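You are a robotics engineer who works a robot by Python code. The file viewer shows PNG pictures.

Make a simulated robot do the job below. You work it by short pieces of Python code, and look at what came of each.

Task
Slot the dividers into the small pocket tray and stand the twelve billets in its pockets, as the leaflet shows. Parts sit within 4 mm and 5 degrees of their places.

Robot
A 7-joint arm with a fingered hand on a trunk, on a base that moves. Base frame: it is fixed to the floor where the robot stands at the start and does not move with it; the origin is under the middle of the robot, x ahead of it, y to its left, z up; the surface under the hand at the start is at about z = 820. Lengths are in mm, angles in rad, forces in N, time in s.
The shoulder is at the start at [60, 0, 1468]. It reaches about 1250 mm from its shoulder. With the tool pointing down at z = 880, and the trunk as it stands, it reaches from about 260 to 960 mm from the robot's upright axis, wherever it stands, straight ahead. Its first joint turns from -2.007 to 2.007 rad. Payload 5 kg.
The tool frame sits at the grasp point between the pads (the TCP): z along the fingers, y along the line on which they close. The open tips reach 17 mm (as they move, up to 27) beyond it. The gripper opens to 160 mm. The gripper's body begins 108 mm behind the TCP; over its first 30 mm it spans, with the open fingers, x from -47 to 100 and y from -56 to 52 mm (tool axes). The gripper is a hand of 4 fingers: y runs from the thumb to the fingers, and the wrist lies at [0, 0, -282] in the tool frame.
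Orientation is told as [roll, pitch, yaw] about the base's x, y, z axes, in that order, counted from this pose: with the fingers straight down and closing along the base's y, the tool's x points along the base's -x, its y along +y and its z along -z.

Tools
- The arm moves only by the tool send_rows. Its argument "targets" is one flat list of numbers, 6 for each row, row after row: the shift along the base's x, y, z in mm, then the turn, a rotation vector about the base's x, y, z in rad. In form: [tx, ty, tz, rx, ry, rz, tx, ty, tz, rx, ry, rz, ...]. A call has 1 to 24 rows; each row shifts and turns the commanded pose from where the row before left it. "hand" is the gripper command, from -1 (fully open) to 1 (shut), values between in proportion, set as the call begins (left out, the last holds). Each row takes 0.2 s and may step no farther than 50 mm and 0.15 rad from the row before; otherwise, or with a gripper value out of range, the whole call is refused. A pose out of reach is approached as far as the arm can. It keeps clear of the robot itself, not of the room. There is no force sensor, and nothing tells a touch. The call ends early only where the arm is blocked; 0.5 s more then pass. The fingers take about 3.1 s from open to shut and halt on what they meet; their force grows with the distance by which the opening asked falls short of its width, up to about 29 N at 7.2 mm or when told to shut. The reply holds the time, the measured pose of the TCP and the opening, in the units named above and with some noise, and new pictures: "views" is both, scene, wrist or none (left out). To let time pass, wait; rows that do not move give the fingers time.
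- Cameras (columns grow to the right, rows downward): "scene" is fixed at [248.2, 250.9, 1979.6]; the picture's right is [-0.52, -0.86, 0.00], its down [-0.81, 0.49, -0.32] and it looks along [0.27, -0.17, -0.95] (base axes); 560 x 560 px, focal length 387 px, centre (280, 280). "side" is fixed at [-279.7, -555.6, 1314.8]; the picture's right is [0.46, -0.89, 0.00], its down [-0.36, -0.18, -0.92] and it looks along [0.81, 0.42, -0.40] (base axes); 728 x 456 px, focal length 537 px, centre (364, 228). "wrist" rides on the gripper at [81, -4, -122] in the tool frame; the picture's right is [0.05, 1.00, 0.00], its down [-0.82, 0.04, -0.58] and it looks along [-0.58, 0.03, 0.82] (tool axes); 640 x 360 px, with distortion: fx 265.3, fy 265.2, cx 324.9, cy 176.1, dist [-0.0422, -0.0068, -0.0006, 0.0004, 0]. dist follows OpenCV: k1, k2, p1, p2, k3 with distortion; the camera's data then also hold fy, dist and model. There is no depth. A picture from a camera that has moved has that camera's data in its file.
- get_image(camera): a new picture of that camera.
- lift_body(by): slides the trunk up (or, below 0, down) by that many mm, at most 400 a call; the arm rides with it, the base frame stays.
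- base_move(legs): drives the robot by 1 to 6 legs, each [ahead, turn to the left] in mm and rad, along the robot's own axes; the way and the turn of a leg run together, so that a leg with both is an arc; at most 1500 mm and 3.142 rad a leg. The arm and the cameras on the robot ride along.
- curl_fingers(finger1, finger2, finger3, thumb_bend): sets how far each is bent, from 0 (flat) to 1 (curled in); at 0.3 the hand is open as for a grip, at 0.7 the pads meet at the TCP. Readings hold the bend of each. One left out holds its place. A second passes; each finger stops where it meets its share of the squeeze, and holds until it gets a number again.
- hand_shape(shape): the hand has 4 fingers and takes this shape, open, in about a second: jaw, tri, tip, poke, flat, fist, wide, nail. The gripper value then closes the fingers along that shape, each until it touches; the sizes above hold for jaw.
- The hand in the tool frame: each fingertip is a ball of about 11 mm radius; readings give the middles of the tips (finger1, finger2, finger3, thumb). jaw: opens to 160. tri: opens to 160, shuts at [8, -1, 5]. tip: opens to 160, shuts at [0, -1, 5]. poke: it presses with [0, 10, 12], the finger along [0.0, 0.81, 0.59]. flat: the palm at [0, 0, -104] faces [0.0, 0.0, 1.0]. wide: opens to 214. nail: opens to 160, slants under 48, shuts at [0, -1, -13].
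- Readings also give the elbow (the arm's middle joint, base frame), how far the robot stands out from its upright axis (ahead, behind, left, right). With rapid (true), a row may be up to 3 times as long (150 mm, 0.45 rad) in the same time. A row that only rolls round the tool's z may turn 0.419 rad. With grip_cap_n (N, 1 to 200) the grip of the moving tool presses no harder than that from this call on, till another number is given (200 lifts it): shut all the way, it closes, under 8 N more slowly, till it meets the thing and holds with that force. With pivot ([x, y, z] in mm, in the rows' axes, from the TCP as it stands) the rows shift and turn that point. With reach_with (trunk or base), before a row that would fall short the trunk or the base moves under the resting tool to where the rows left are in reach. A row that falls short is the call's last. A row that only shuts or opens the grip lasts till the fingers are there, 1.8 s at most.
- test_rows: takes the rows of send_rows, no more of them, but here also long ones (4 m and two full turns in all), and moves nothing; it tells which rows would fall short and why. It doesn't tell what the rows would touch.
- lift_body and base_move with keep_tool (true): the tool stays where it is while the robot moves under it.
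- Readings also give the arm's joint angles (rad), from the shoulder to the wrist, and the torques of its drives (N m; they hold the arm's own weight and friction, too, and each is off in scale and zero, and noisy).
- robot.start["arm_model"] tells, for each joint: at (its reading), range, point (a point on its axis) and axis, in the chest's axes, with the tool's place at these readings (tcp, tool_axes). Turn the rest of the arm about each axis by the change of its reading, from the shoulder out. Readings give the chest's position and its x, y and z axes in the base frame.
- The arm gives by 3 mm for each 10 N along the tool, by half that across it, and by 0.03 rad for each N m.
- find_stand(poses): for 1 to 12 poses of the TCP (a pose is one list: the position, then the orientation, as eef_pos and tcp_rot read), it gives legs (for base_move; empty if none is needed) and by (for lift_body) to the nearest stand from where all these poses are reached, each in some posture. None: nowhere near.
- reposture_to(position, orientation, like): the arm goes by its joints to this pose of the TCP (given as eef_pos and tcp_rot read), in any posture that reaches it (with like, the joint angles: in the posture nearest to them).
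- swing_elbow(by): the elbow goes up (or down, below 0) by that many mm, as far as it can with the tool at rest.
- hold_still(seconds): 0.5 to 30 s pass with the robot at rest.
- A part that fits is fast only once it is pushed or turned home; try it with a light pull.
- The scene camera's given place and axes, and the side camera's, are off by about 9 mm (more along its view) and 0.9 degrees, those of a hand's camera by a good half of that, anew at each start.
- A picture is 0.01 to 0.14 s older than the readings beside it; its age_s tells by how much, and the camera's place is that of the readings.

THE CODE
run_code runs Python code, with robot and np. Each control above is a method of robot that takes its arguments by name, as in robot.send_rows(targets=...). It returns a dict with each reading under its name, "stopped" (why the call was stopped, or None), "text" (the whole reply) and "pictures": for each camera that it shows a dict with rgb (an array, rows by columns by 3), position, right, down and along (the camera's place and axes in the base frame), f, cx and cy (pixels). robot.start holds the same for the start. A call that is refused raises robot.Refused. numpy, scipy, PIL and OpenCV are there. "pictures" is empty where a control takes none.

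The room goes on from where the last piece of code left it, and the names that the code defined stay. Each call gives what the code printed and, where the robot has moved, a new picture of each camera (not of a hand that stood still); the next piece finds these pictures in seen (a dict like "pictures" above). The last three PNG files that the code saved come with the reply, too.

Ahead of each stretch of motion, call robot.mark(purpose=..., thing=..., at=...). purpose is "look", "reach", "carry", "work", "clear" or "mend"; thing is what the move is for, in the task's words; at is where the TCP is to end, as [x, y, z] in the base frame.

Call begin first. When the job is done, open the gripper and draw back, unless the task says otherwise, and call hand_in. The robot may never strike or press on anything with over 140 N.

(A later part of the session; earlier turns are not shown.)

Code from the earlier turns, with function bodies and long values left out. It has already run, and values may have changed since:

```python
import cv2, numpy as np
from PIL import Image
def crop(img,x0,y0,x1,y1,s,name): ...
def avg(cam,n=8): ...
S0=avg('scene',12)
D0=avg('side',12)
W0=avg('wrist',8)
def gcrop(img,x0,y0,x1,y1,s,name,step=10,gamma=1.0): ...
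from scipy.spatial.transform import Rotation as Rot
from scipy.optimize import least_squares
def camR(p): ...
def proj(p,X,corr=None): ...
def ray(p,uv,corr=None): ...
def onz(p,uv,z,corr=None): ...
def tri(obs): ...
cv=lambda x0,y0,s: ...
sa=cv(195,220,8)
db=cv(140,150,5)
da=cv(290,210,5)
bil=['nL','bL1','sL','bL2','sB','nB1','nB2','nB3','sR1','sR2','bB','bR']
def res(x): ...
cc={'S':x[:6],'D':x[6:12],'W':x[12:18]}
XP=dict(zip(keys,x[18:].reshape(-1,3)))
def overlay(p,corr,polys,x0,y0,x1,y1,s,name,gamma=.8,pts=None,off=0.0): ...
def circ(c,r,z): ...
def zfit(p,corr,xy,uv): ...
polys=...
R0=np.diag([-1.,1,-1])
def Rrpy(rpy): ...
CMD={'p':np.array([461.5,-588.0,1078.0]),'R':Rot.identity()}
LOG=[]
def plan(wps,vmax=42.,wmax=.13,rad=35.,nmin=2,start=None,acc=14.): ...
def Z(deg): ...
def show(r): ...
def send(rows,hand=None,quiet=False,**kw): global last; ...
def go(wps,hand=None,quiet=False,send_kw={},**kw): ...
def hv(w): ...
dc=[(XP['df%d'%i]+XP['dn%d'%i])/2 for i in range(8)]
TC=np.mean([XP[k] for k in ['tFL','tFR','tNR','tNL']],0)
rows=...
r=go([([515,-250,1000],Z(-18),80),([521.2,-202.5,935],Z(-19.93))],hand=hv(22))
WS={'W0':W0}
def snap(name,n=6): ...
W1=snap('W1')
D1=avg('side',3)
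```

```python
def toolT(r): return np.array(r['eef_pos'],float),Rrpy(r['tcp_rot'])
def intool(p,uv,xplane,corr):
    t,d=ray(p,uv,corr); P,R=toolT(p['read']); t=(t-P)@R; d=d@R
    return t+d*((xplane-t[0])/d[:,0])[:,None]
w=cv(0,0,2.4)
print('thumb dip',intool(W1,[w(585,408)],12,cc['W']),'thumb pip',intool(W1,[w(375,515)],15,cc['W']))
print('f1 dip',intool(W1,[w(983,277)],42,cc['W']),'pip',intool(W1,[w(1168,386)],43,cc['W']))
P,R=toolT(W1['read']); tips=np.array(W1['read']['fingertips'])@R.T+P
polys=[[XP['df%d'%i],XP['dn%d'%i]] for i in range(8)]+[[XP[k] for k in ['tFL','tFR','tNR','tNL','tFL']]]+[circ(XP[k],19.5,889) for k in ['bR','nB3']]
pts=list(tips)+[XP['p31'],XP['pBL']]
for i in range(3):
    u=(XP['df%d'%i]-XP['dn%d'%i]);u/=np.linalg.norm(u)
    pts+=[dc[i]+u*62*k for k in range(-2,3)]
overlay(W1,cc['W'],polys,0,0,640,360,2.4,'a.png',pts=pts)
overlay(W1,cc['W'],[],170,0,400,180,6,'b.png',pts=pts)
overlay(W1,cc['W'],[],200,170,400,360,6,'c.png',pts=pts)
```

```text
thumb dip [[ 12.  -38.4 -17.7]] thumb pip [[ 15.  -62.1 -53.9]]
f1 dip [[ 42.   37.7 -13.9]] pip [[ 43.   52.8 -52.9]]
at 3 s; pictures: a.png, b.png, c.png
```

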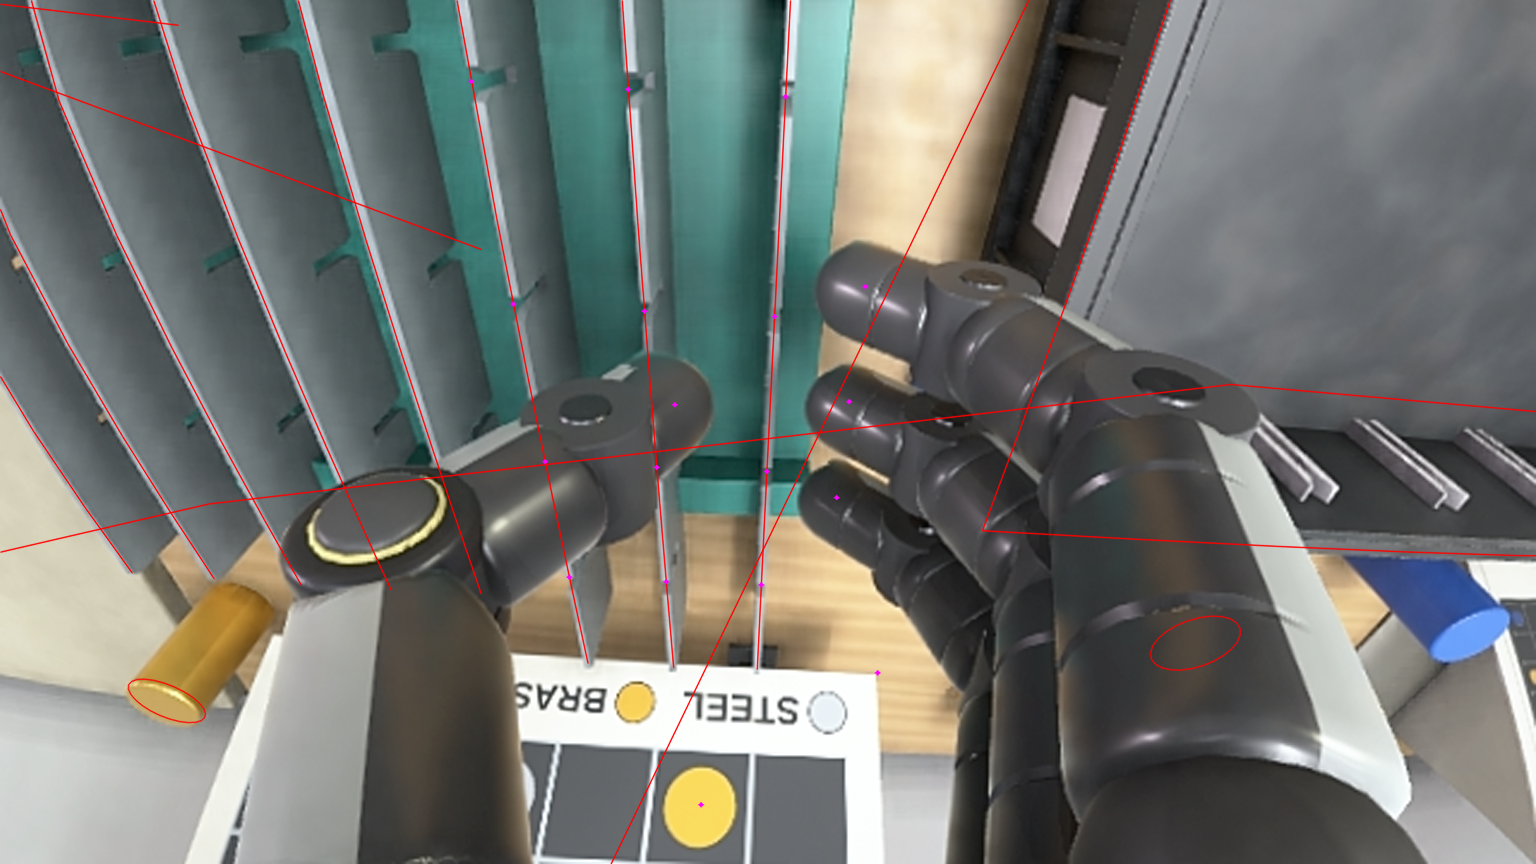

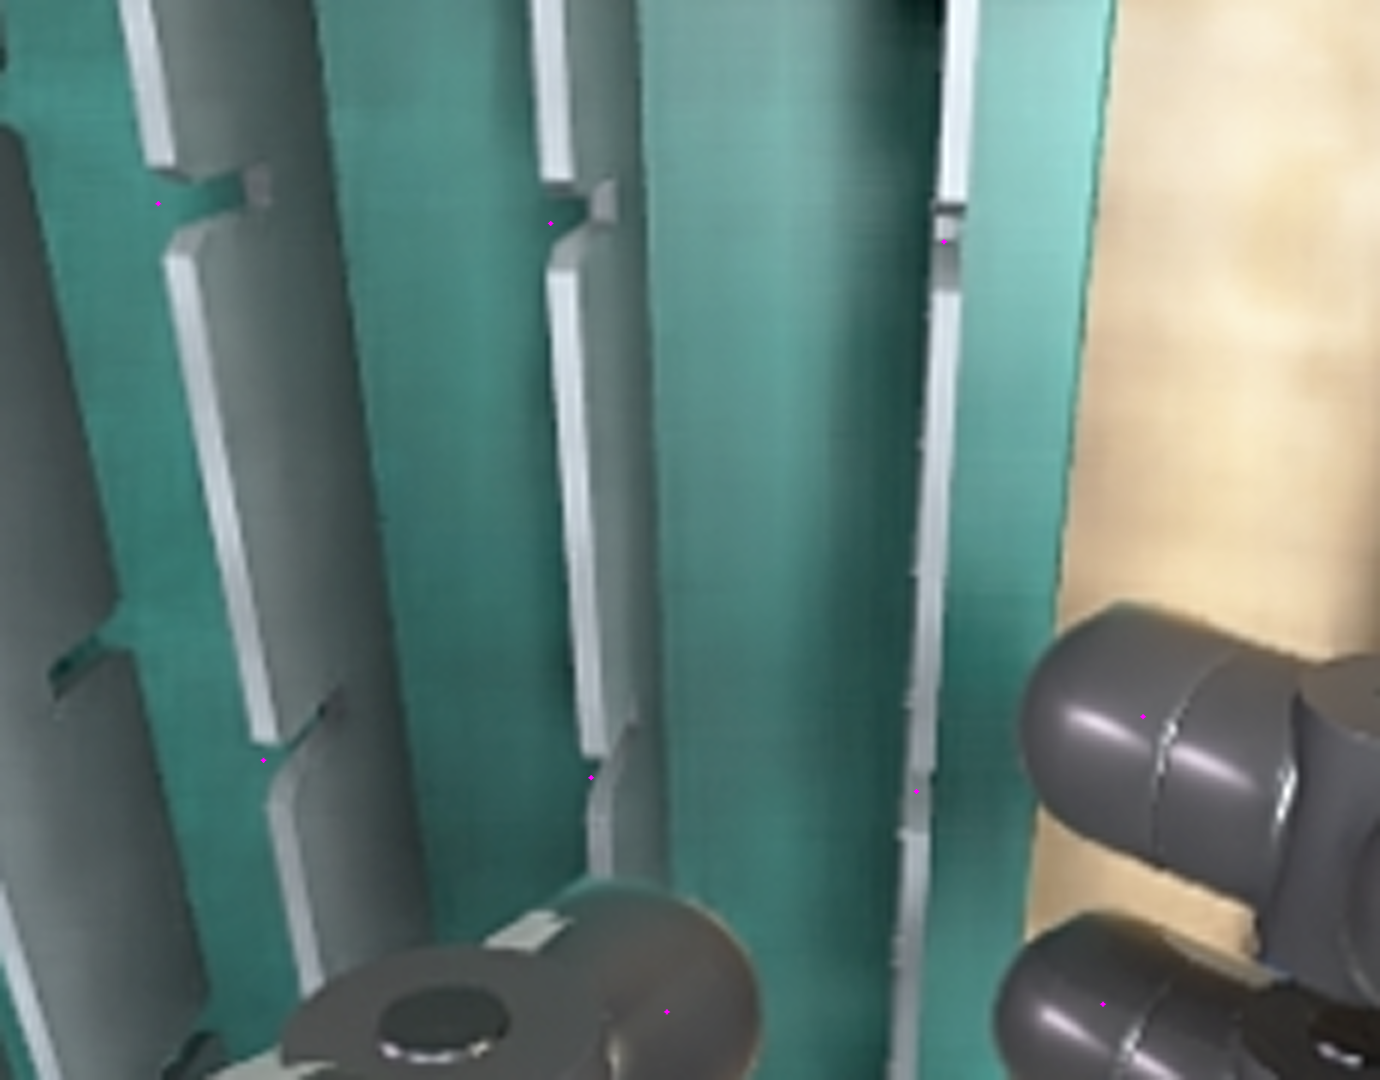

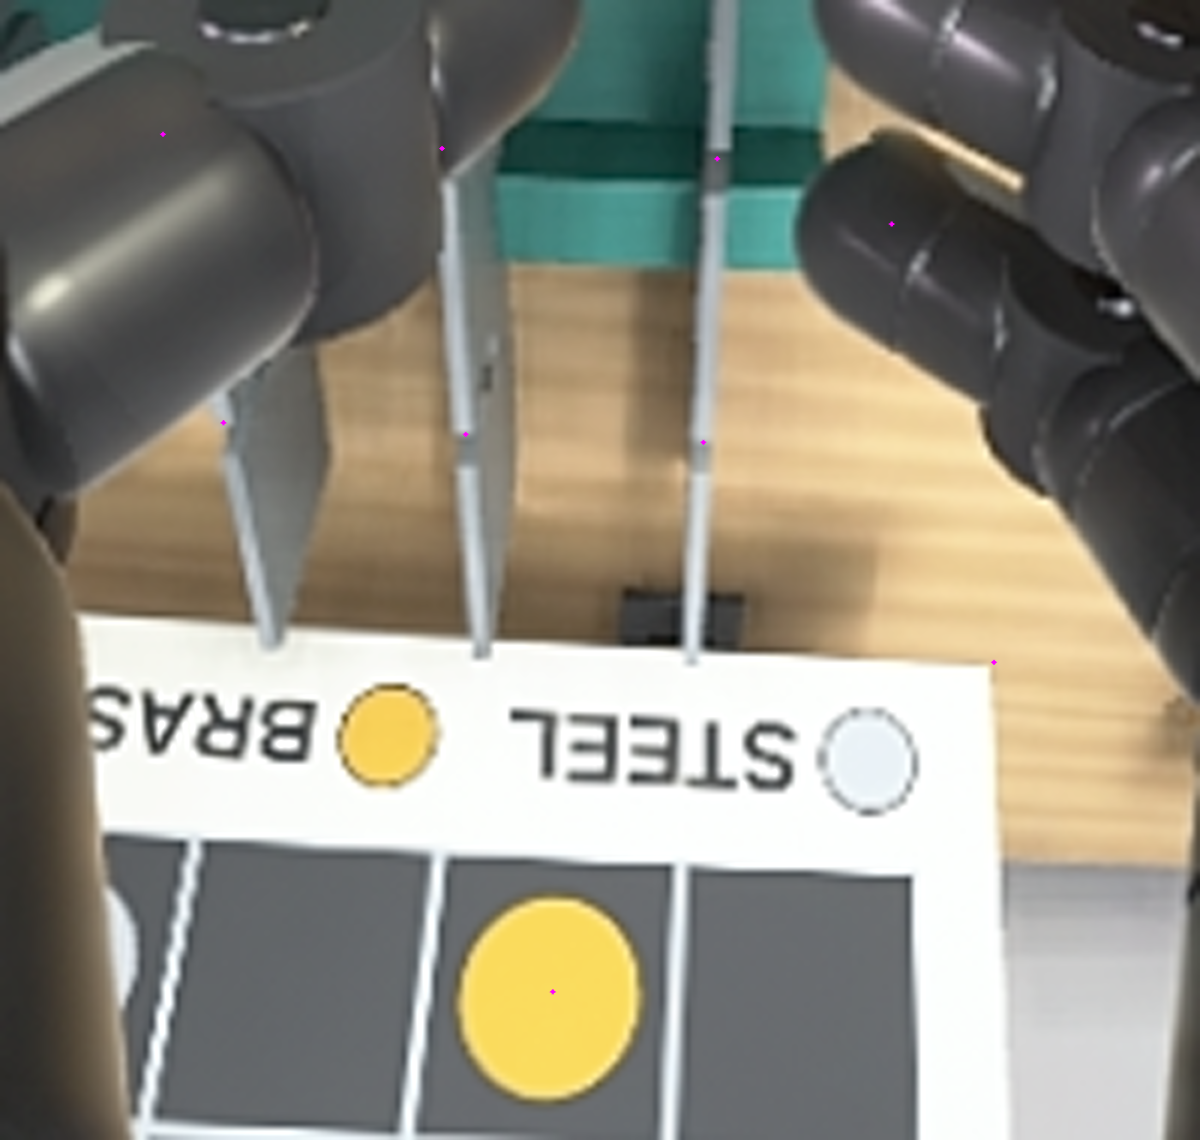

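```python
W0['read']=robot.start
def sph(p,corr,c,r):
    t,_=ray(p,[[0,0]],corr); d=c-t; L=np.linalg.norm(d); d/=L
    a=np.cross(d,[0,0.3,1]);a/=np.linalg.norm(a);b=np.cross(d,a)
    th=np.linspace(0,2*np.pi,37); rr=r*np.sqrt(1-(r/L)**2)
    return c-d*r*r/L+rr*(np.outer(np.cos(th),a)+np.outer(np.sin(th),b))
def tipsW(p):
    P,R=toolT(p['read']); return np.array(p['read']['fingertips'])@R.T+P
overlay(W1,cc['W'],[sph(W1,cc['W'],c,11) for c in tipsW(W1)],200,85,440,260,6,'a.png',gamma=.6)
A=overlay(W0,cc['W'],[sph(W0,cc['W'],c,11) for c in tipsW(W0)],90,95,210,235,6,None,gamma=.6)
B=overlay(W0,cc['W'],[sph(W0,cc['W'],c,11) for c in tipsW(W0)],425,95,555,235,6,None,gamma=.6)
Image.fromarray(np.hstack([A,B])).save('b.png')
overlay(D1,cc['D'],[sph(D1,cc['D'],c,11) for c in tipsW(W1)],340,170,440,250,12,'c.png',gamma=.6)
```

```text
at 3 s; pictures: a.png, b.png, c.png
```

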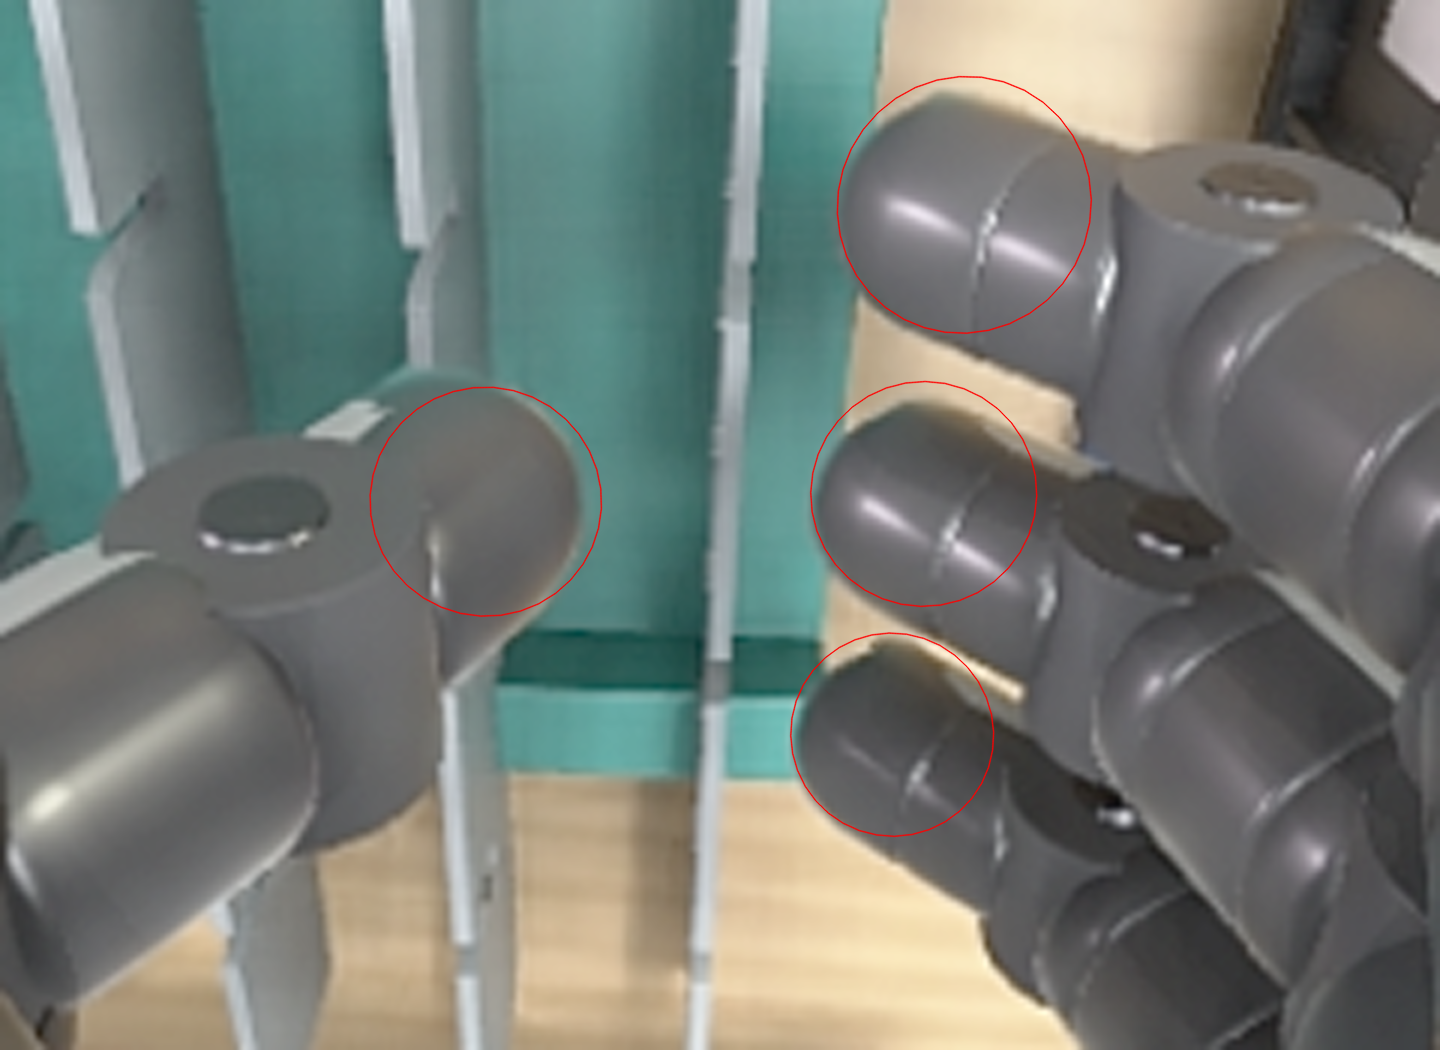

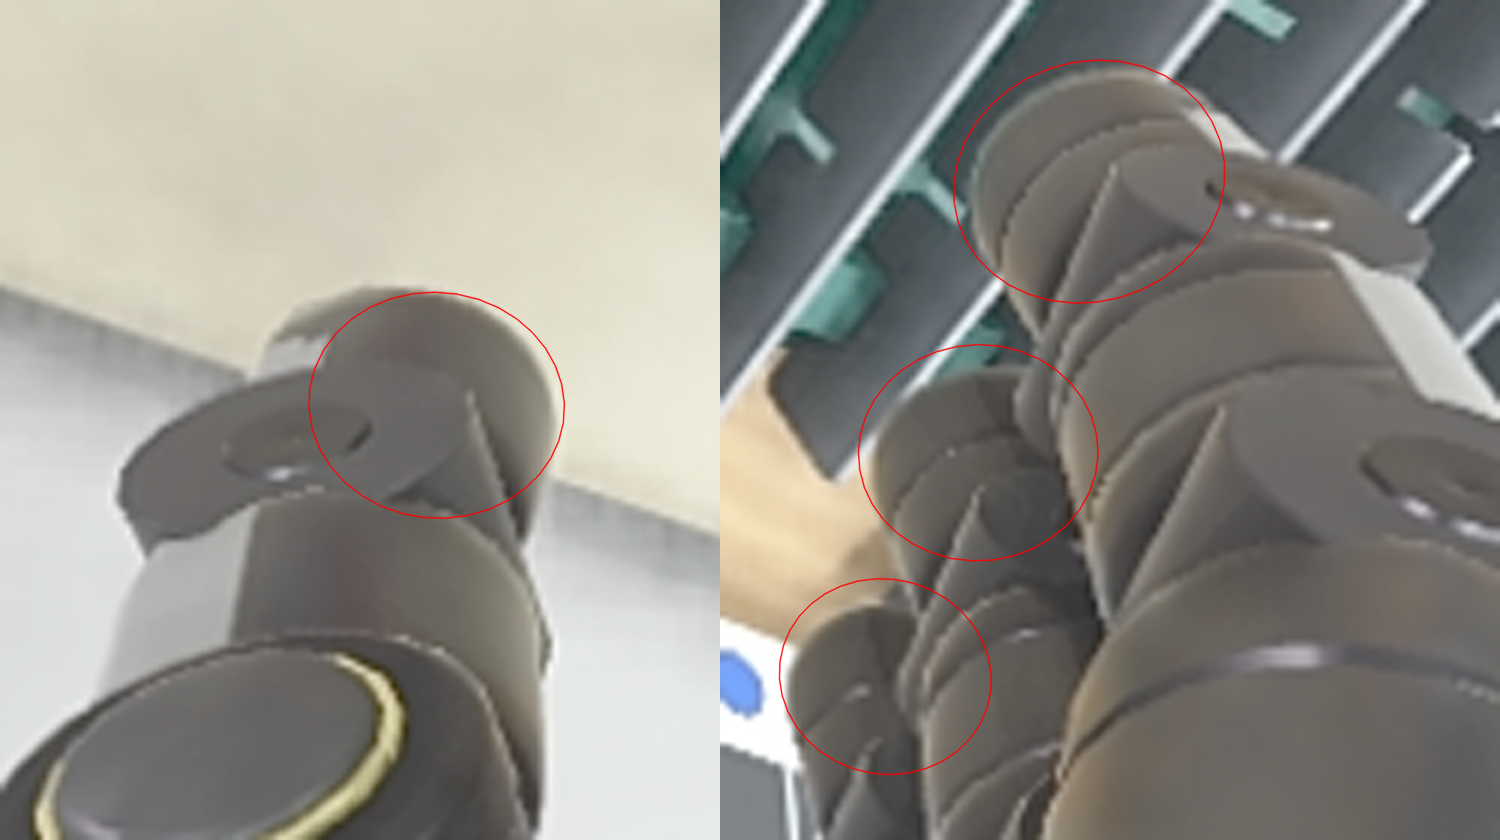

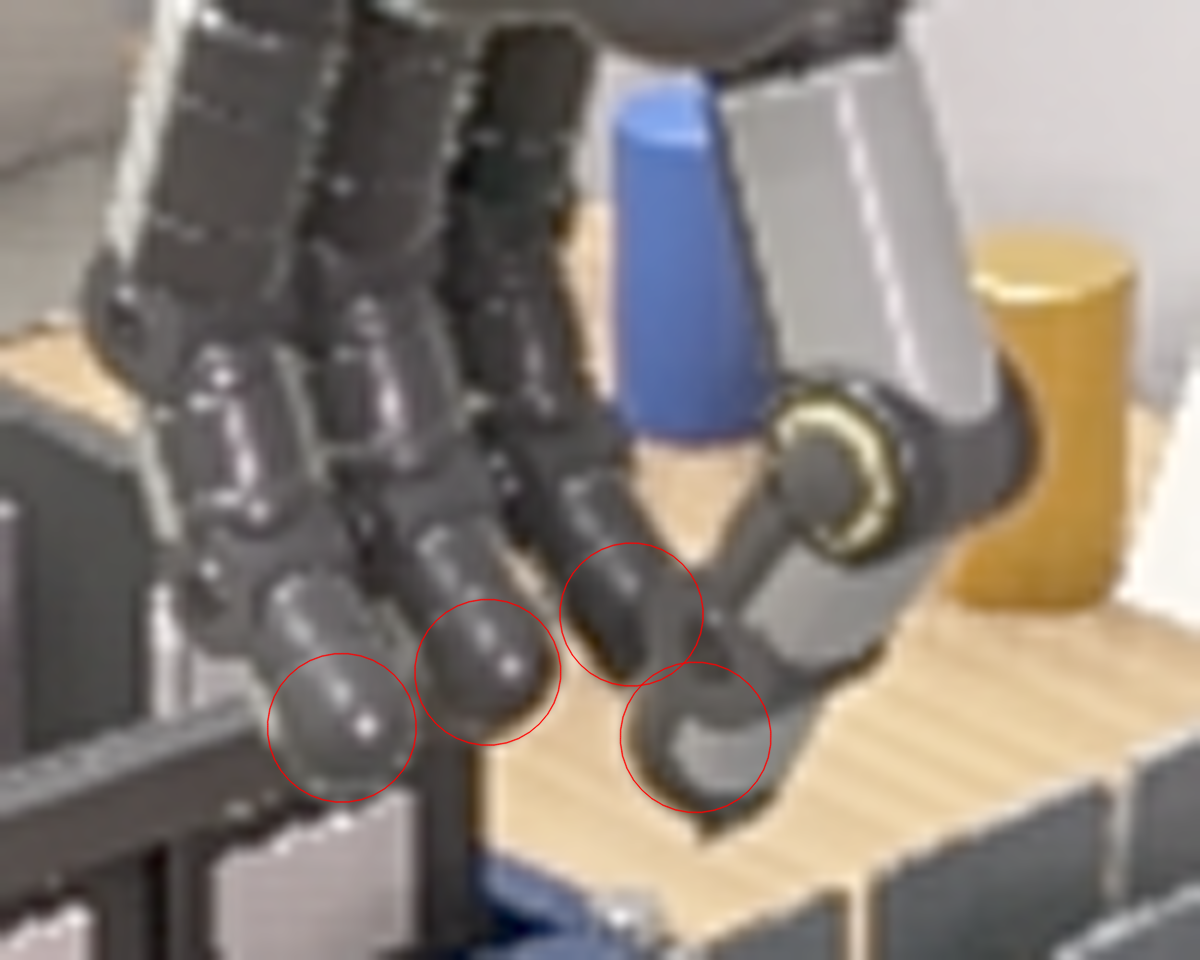

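```python
np.set_printoptions(precision=2,suppress=True,linewidth=160)
b6=cv(170,0,6); c6=cv(200,170,6); a6=cv(200,85,6)
uv=[b6(961,0),b6(953,203),b6(946,291),b6(922,770),b6(914,832),b6(903,1075),c6(719,152),c6(713,193),c6(701,447),c6(699,472),c6(692,660)]
P,R=toolT(W1['read'])
print((onz(W1,uv,877.6,cc['W'])-P)@R)
print('d1',(onz(W1,[b6(556,182),b6(563,270),b6(595,756)],877.6,cc['W'])-P)@R)
print('d2',(onz(W1,[b6(160,166),b6(180,257),b6(264,742)],877.6,cc['W'])-P)@R)
print('thumb face',intool(W1,[a6(581,505)],0,cc['W']),'f2 face',intool(W1,[a6(816,505)],0,cc['W']),intool(W1,[a6(842,215)],30,cc['W']),intool(W1,[a6(796,742)],-30,cc['W']))
for k in range(3):
    r=robot.get_image(camera='wrist'); print(r['text'])
```

```text
[[  82.78    1.38   54.8 ]
 [  65.04    1.57   54.8 ]
 [  56.71    1.29   54.8 ]
 [   2.3     1.16   54.8 ]
 [  -6.21    0.52   54.8 ]
 [ -43.88    0.51   54.8 ]
 [ -61.29    0.56   54.8 ]
 [ -69.16   -0.06   54.8 ]
 [-125.69   -0.27   54.8 ]
 [-132.15   -0.43   54.8 ]
 [-187.32   -0.3    54.8 ]]
d1 [[ 65.36 -38.57  54.84]
 [ 57.12 -38.48  54.84]
 [  2.45 -38.9   54.84]]
d2 [[ 65.75 -78.76  54.88]
 [ 57.2  -78.4   54.88]
 [  2.71 -79.43  54.88]]
thumb face [[  0.   -14.27   2.7 ]] f2 face [[0.   8.51 4.2 ]] [[30.    8.72  4.79]] [[-30.     8.41   3.13]]
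taken
taken
taken
at 3 s; pictures: none, as the robot has not moved
```

```python
def hd(deg): a=np.radians(deg); return np.array([np.cos(a),np.sin(a),0.]),np.array([-np.sin(a),np.cos(a),0.])
h,l=hd(-19.93)
tgt=CMD['p']+17*h+2.9*l; tgt[2]=899
r=go([(tgt,Z(-19.93))],hand=hv(10))
print(r['fingertips'],r['bend'],r['joint angles'])
W2=snap('W2')
overlay(W2,cc['W'],[sph(W2,cc['W'],c,11) for c in tipsW(W2)]+[[XP['df0'],dc[0]-h*70]],200,0,440,330,4,'a.png',gamma=.7)
```

```text
t 4.2 pos [537.7, -204.4, 898.2] cmd [ 538.17 -205.57  899.  ] rpy [-0.06, 0.0, -19.71] cmd [0.0, 0.0, -19.93] w 11.7 stop None
[[30.4, 13.9, 5.8], [0.1, 13.7, 6.0], [-30.1, 13.9, 4.4], [-0.3, -14.6, 2.4]] [0.69, 0.69, 0.69, 0.67] [0.412, 1.133, 0.007, 1.997, -0.515, 0.017, -1.122]
at 4 s; pictures: scene, wrist, side, a.png
```

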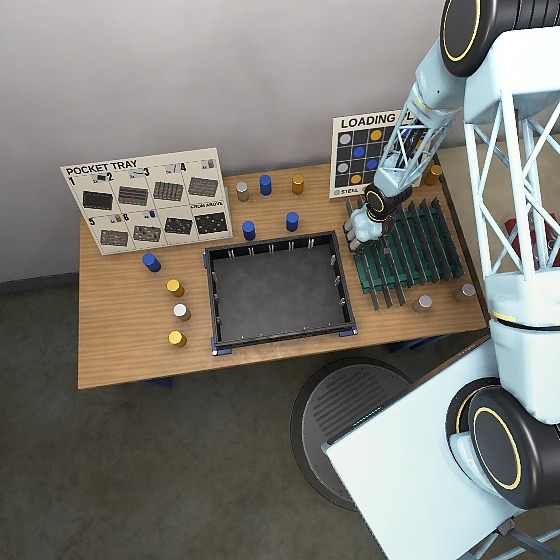

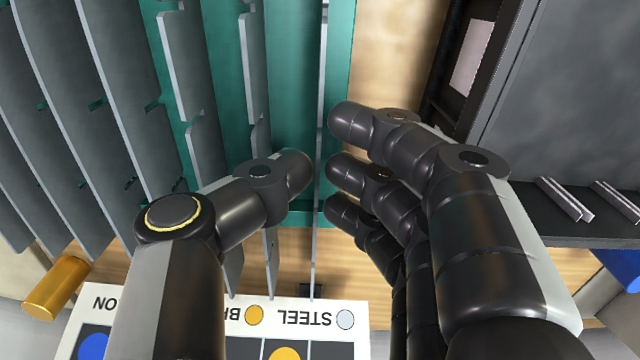

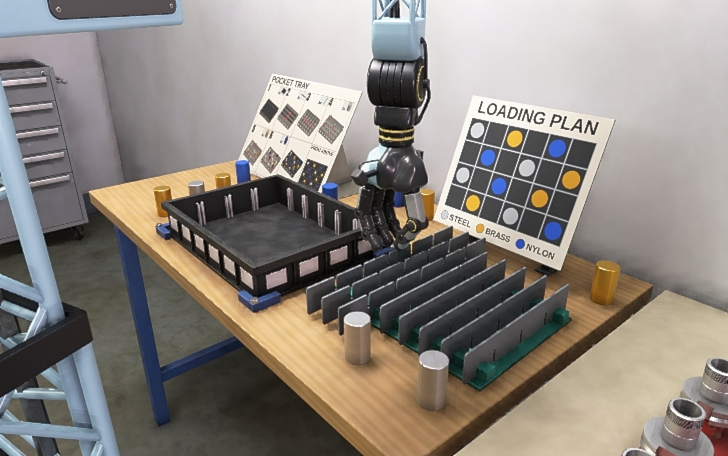

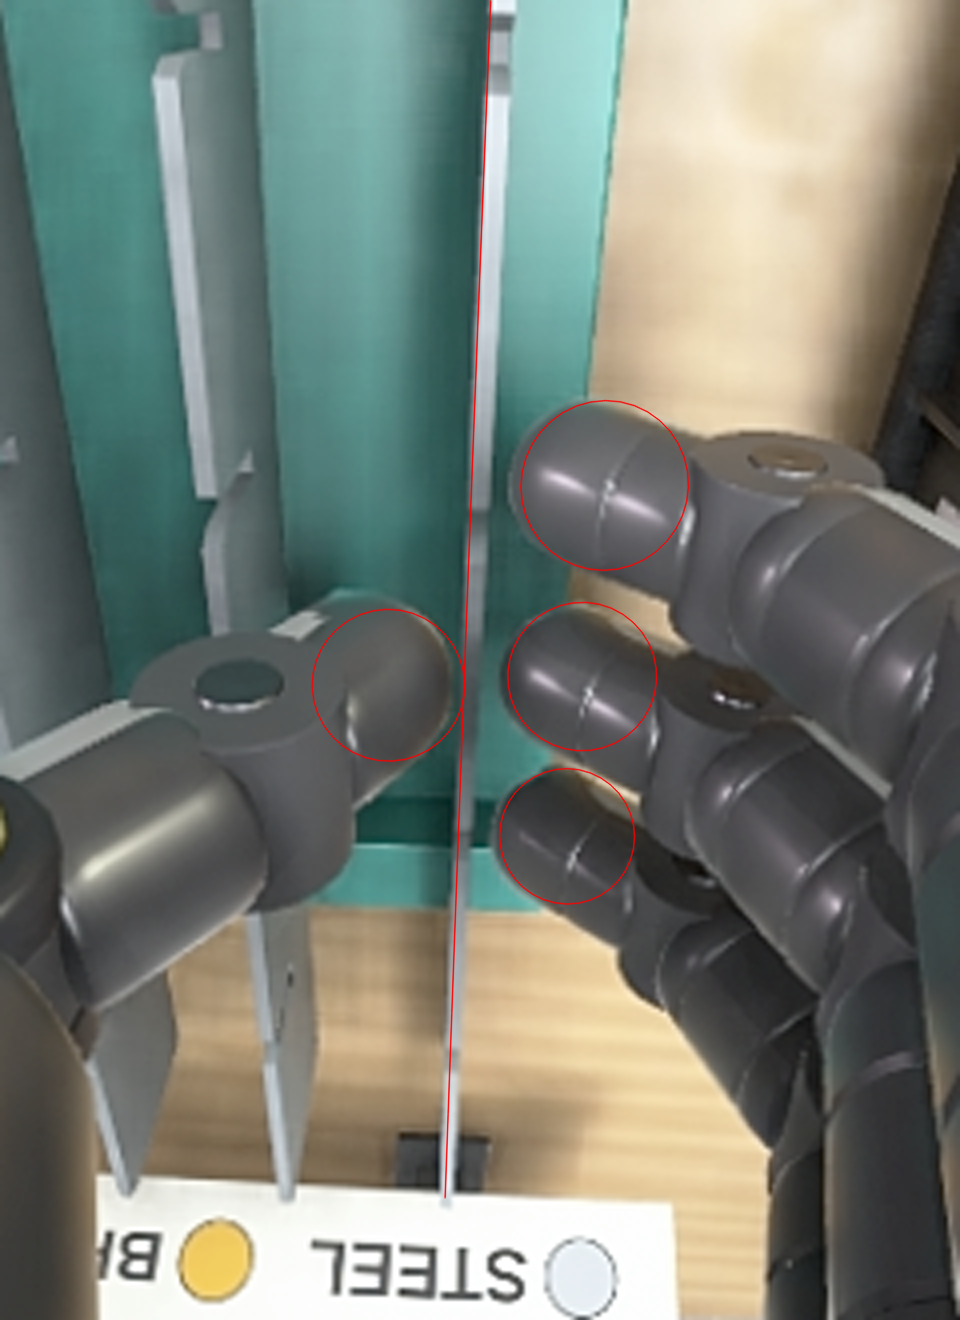

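```python
tgt=CMD['p'].copy(); tgt[2]=874.5
r=go([(tgt,Z(-19.93))],acc=10)
r=send([[0]*6],hand=1,grip_cap_n=15)
print(r['fingertips'],r['bend'],r['joint angles'])
W3=snap('W3')
overlay(W3,cc['W'],[],160,0,440,330,4,'a.png',gamma=.7)
D3=avg('side',3); gcrop(D3['rgb'],300,170,480,330,7,'b.png',gamma=.7)
```

```text
t 5.2 pos [537.5, -206.8, 872.9] cmd [ 538.17 -205.57  874.5 ] rpy [0.0, 0.0, -19.71] cmd [0.0, 0.0, -19.93] w 9.2 stop None
t 6.1 pos [536.7, -205.7, 873.3] cmd [ 538.17 -205.57  874.5 ] rpy [-0.06, -0.06, -19.71] cmd [0.0, 0.0, -19.93] w 0.1 stop None
[[29.9, 11.5, 8.1], [0.0, 11.0, 5.8], [-29.9, 9.9, 6.5], [-0.7, -13.7, 4.4]] [0.7, 0.7, 0.7, 0.7] [0.403, 1.182, -0.003, 1.965, -0.515, -0.005, -1.119]
at 6 s; pictures: scene, wrist, side, a.png, b.png
```

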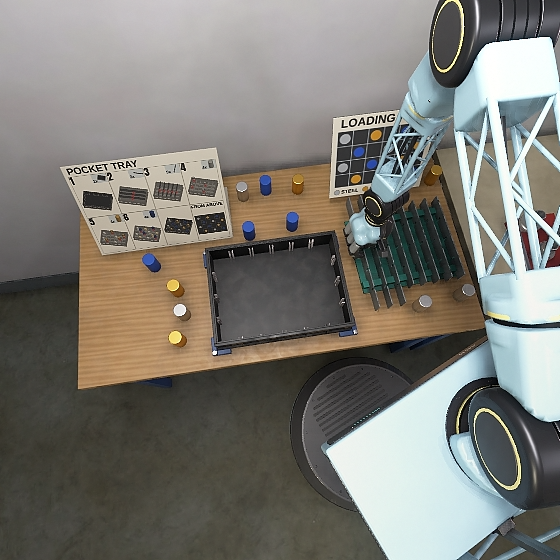

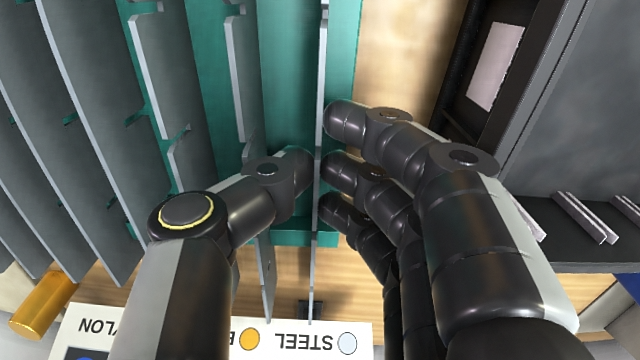

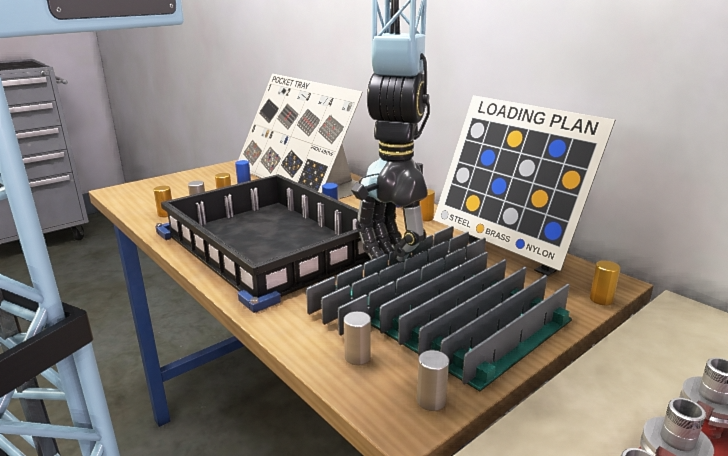

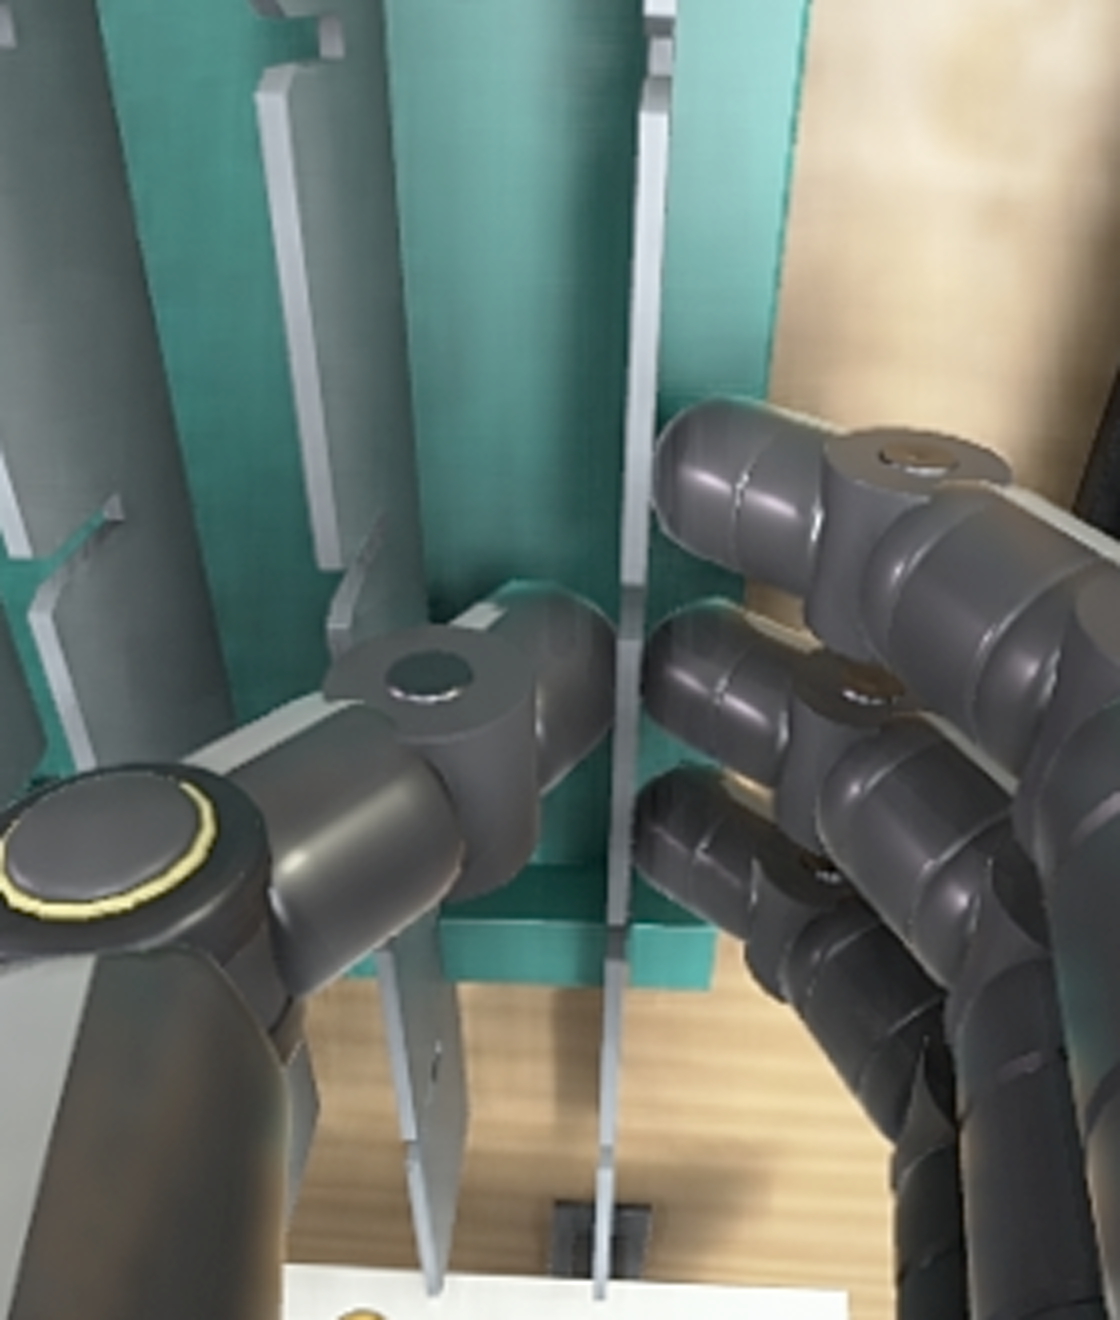

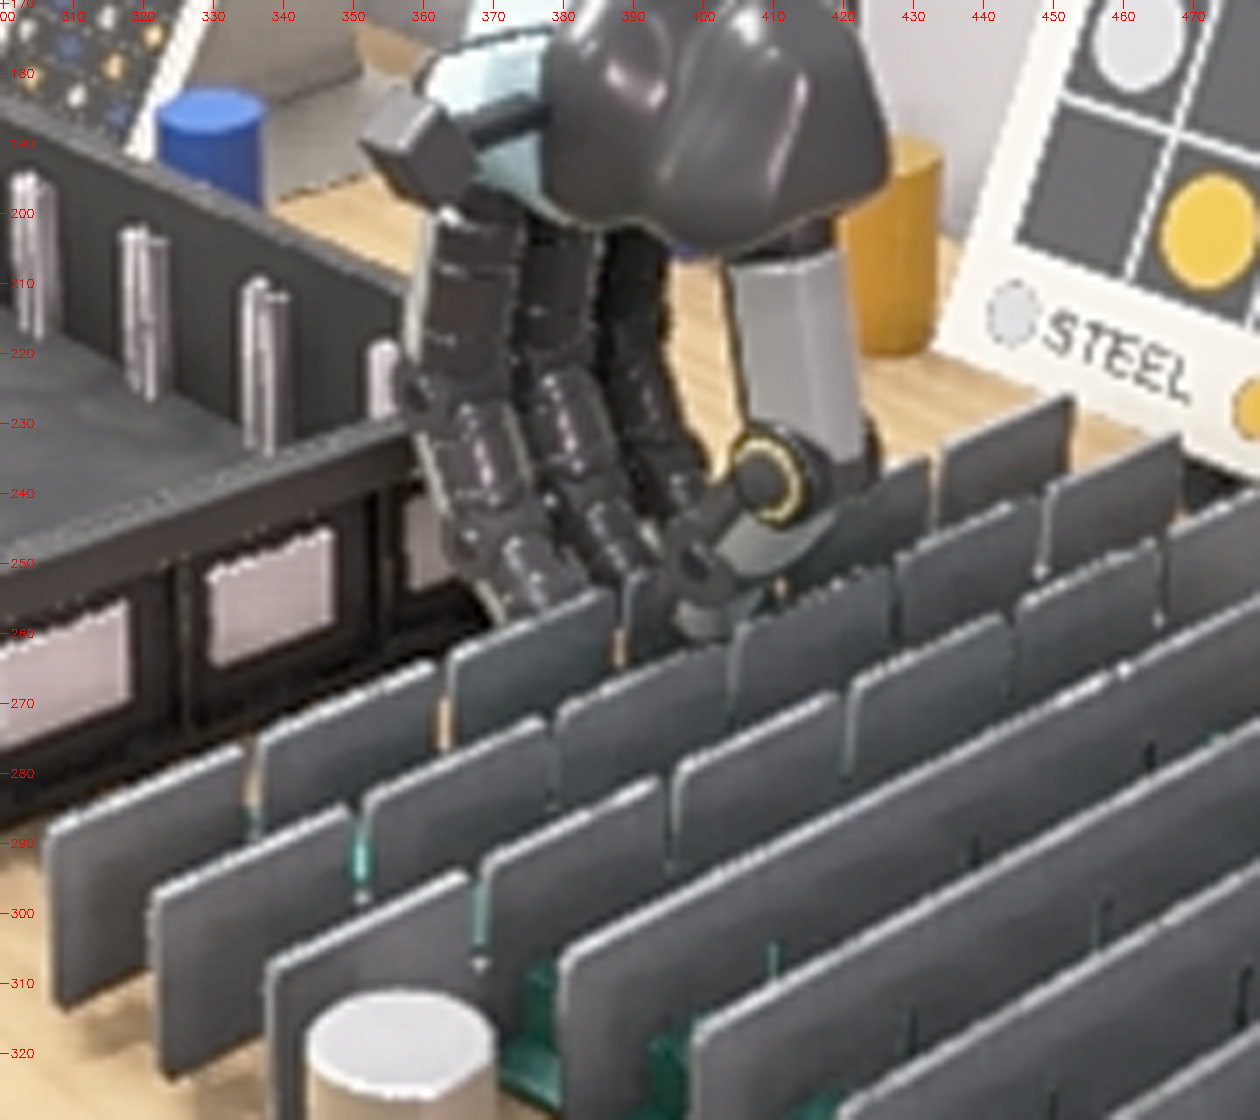

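```python
TY=67.87
a_,b_=hd(TY); b_=-b_
tgt=TC+68*b_+15*a_+1.5*(-b_); tgt[2]=959
robot.mark(purpose='carry',thing='long divider 1',at=[tgt[0],tgt[1],874])
up=CMD['p'].copy(); up[2]=985
mid=tgt.copy(); mid[2]=985
r=go([(up,Z(-19.93),30),(mid,Z(TY),30),(tgt,Z(TY))],acc=10)
print(r['fingertips'],r['bend'],r['joint angles'])
W4=snap('W4',8); D4=avg('side',6); S4=avg('scene',6)
gcrop(W4['rgb'],0,0,640,360,2.4,'a.png',step=40,gamma=.7)
gcrop(D4['rgb'],150,100,420,320,5,'b.png',gamma=.7)
```

```text
t 10.3 pos [617.2, 75.6, 959.1] cmd [617.46  74.45 959.  ] rpy [0.06, 0.0, 67.67] cmd [0.0, 0.0, 67.87] w 0.1 stop None
[[30.4, 10.4, 6.1], [0.4, 10.0, 5.9], [-30.5, 9.7, 6.3], [-0.2, -10.3, 4.7]] [0.7, 0.7, 0.7, 0.7] [0.087, 1.047, 0.255, 1.965, -1.004, 0.258, -1.721]
at 10 s; pictures: scene, wrist, side, a.png, b.png
```

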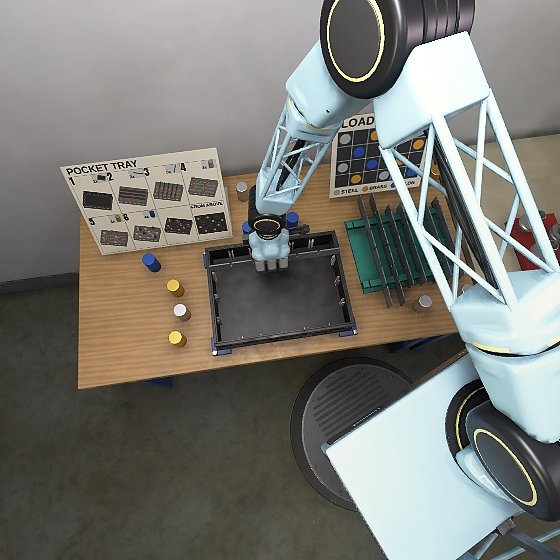

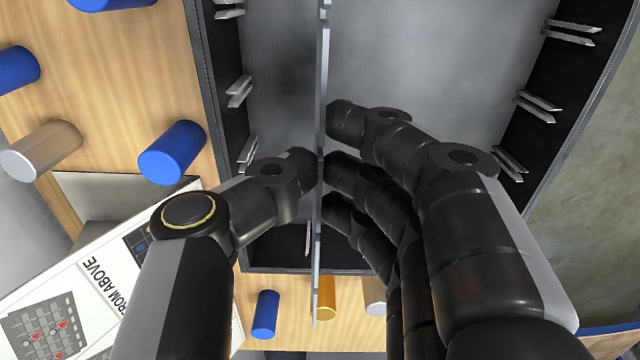

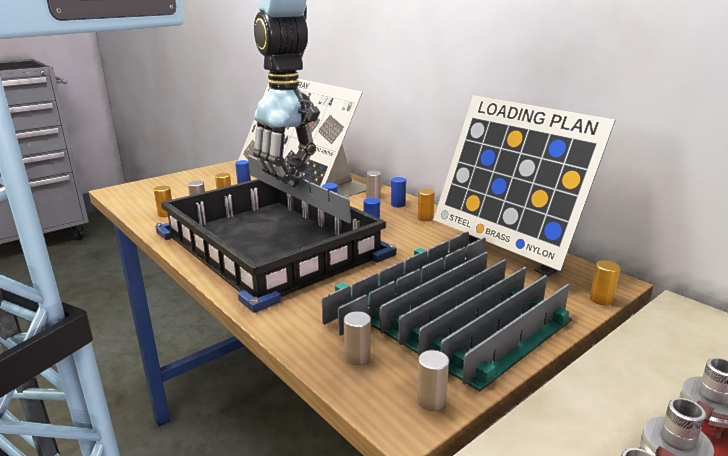

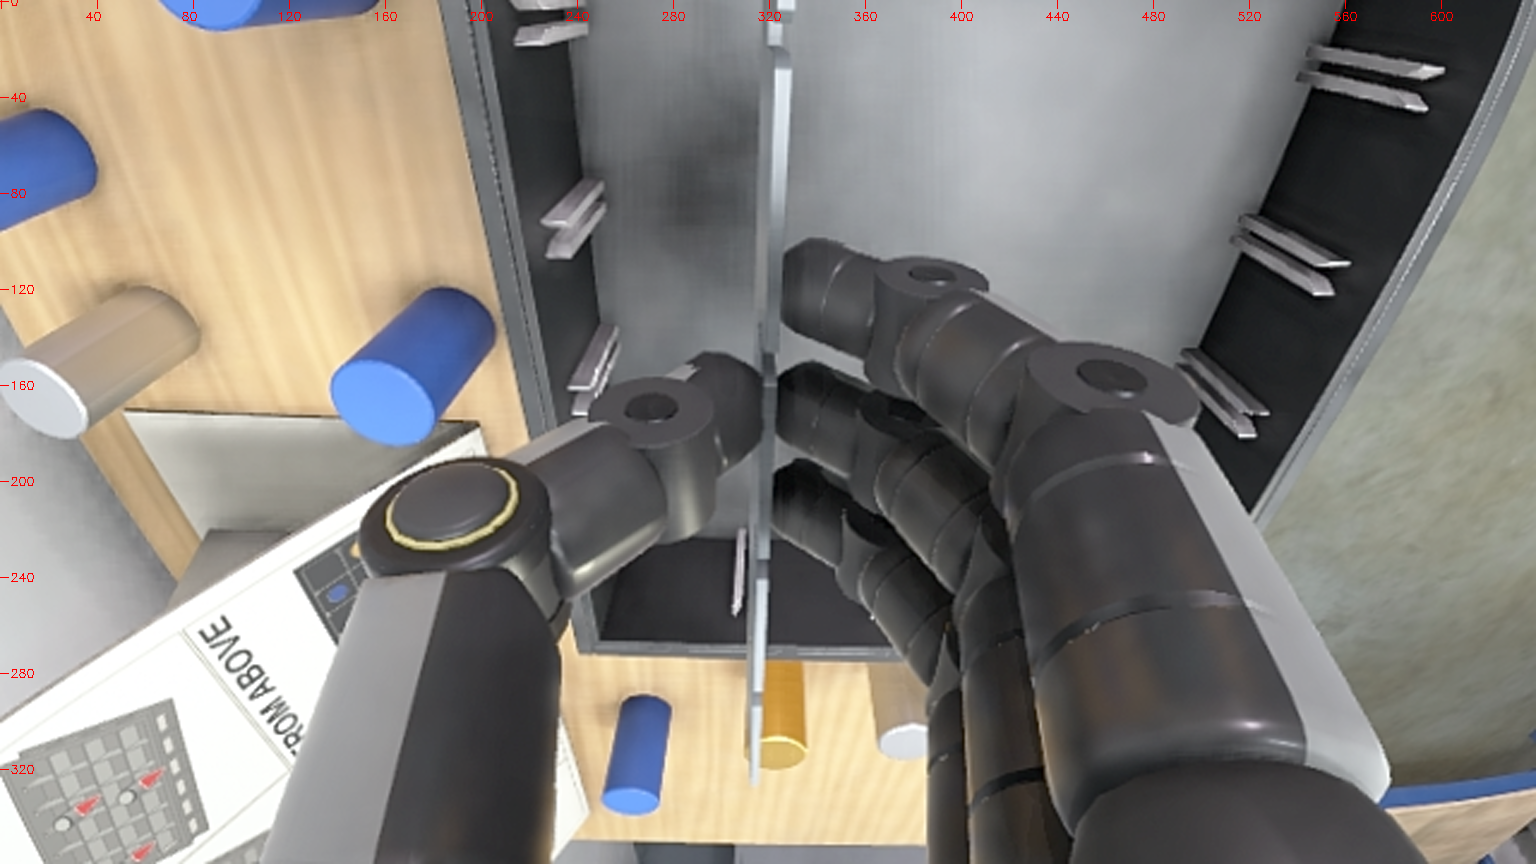

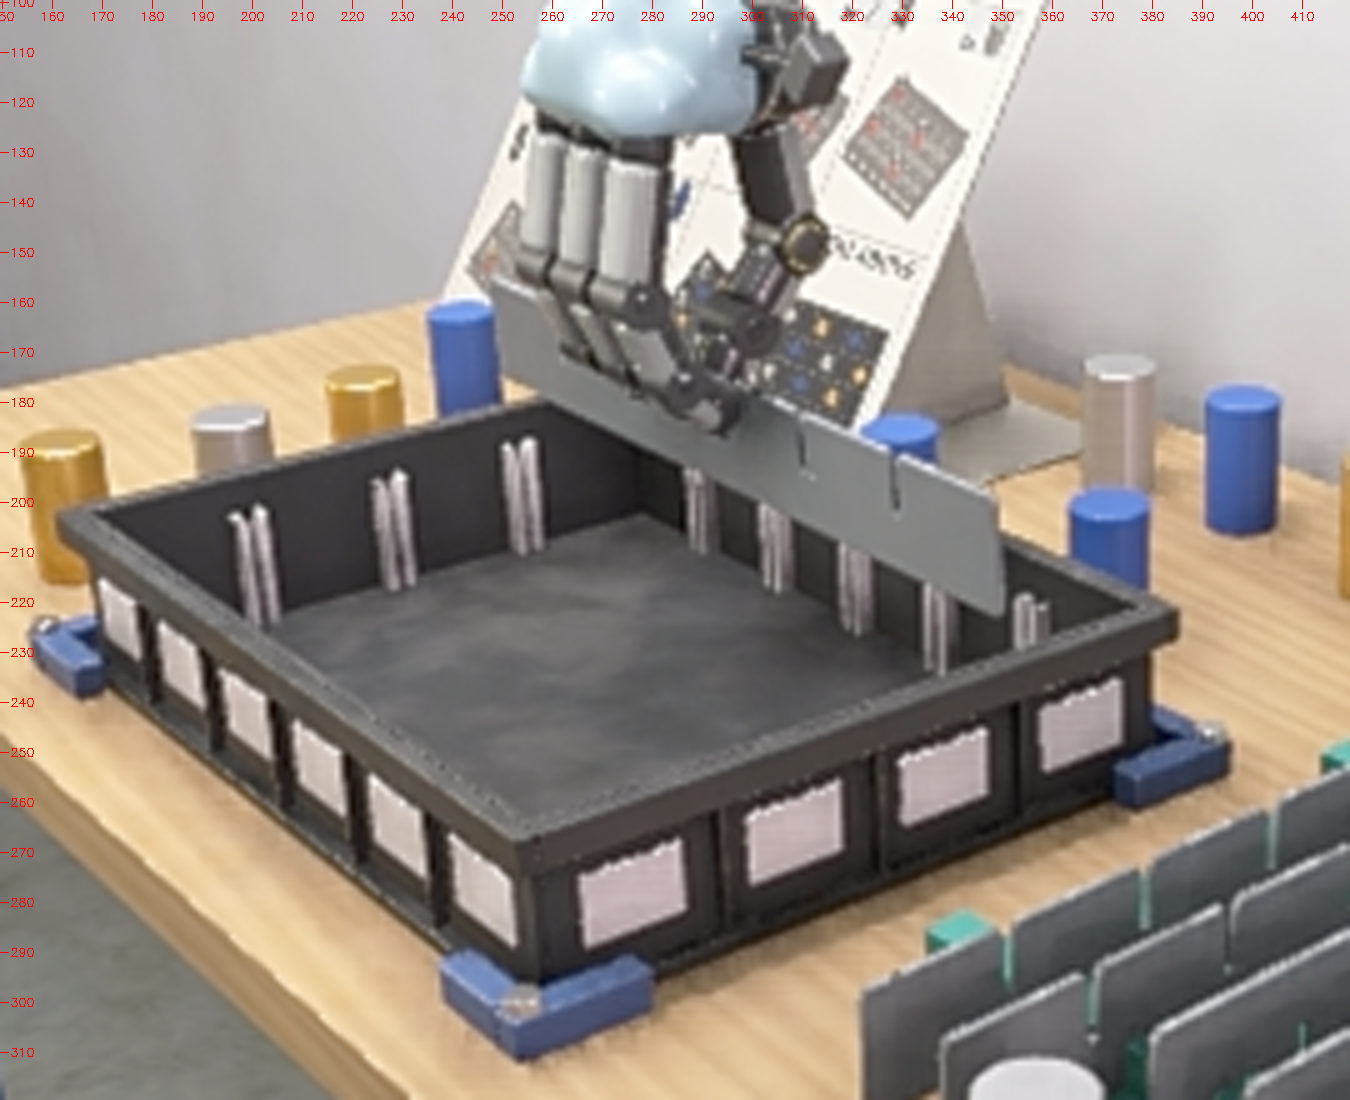

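```python
gcrop(W4['rgb'],180,0,350,180,7,'a.png',gamma=.6)
gcrop(W4['rgb'],220,170,390,340,7,'b.png',gamma=.55)
gcrop(W4['rgb'],480,0,640,220,6,'c.png',gamma=.55)
```

```text
at 10 s; pictures: a.png, b.png, c.png
```

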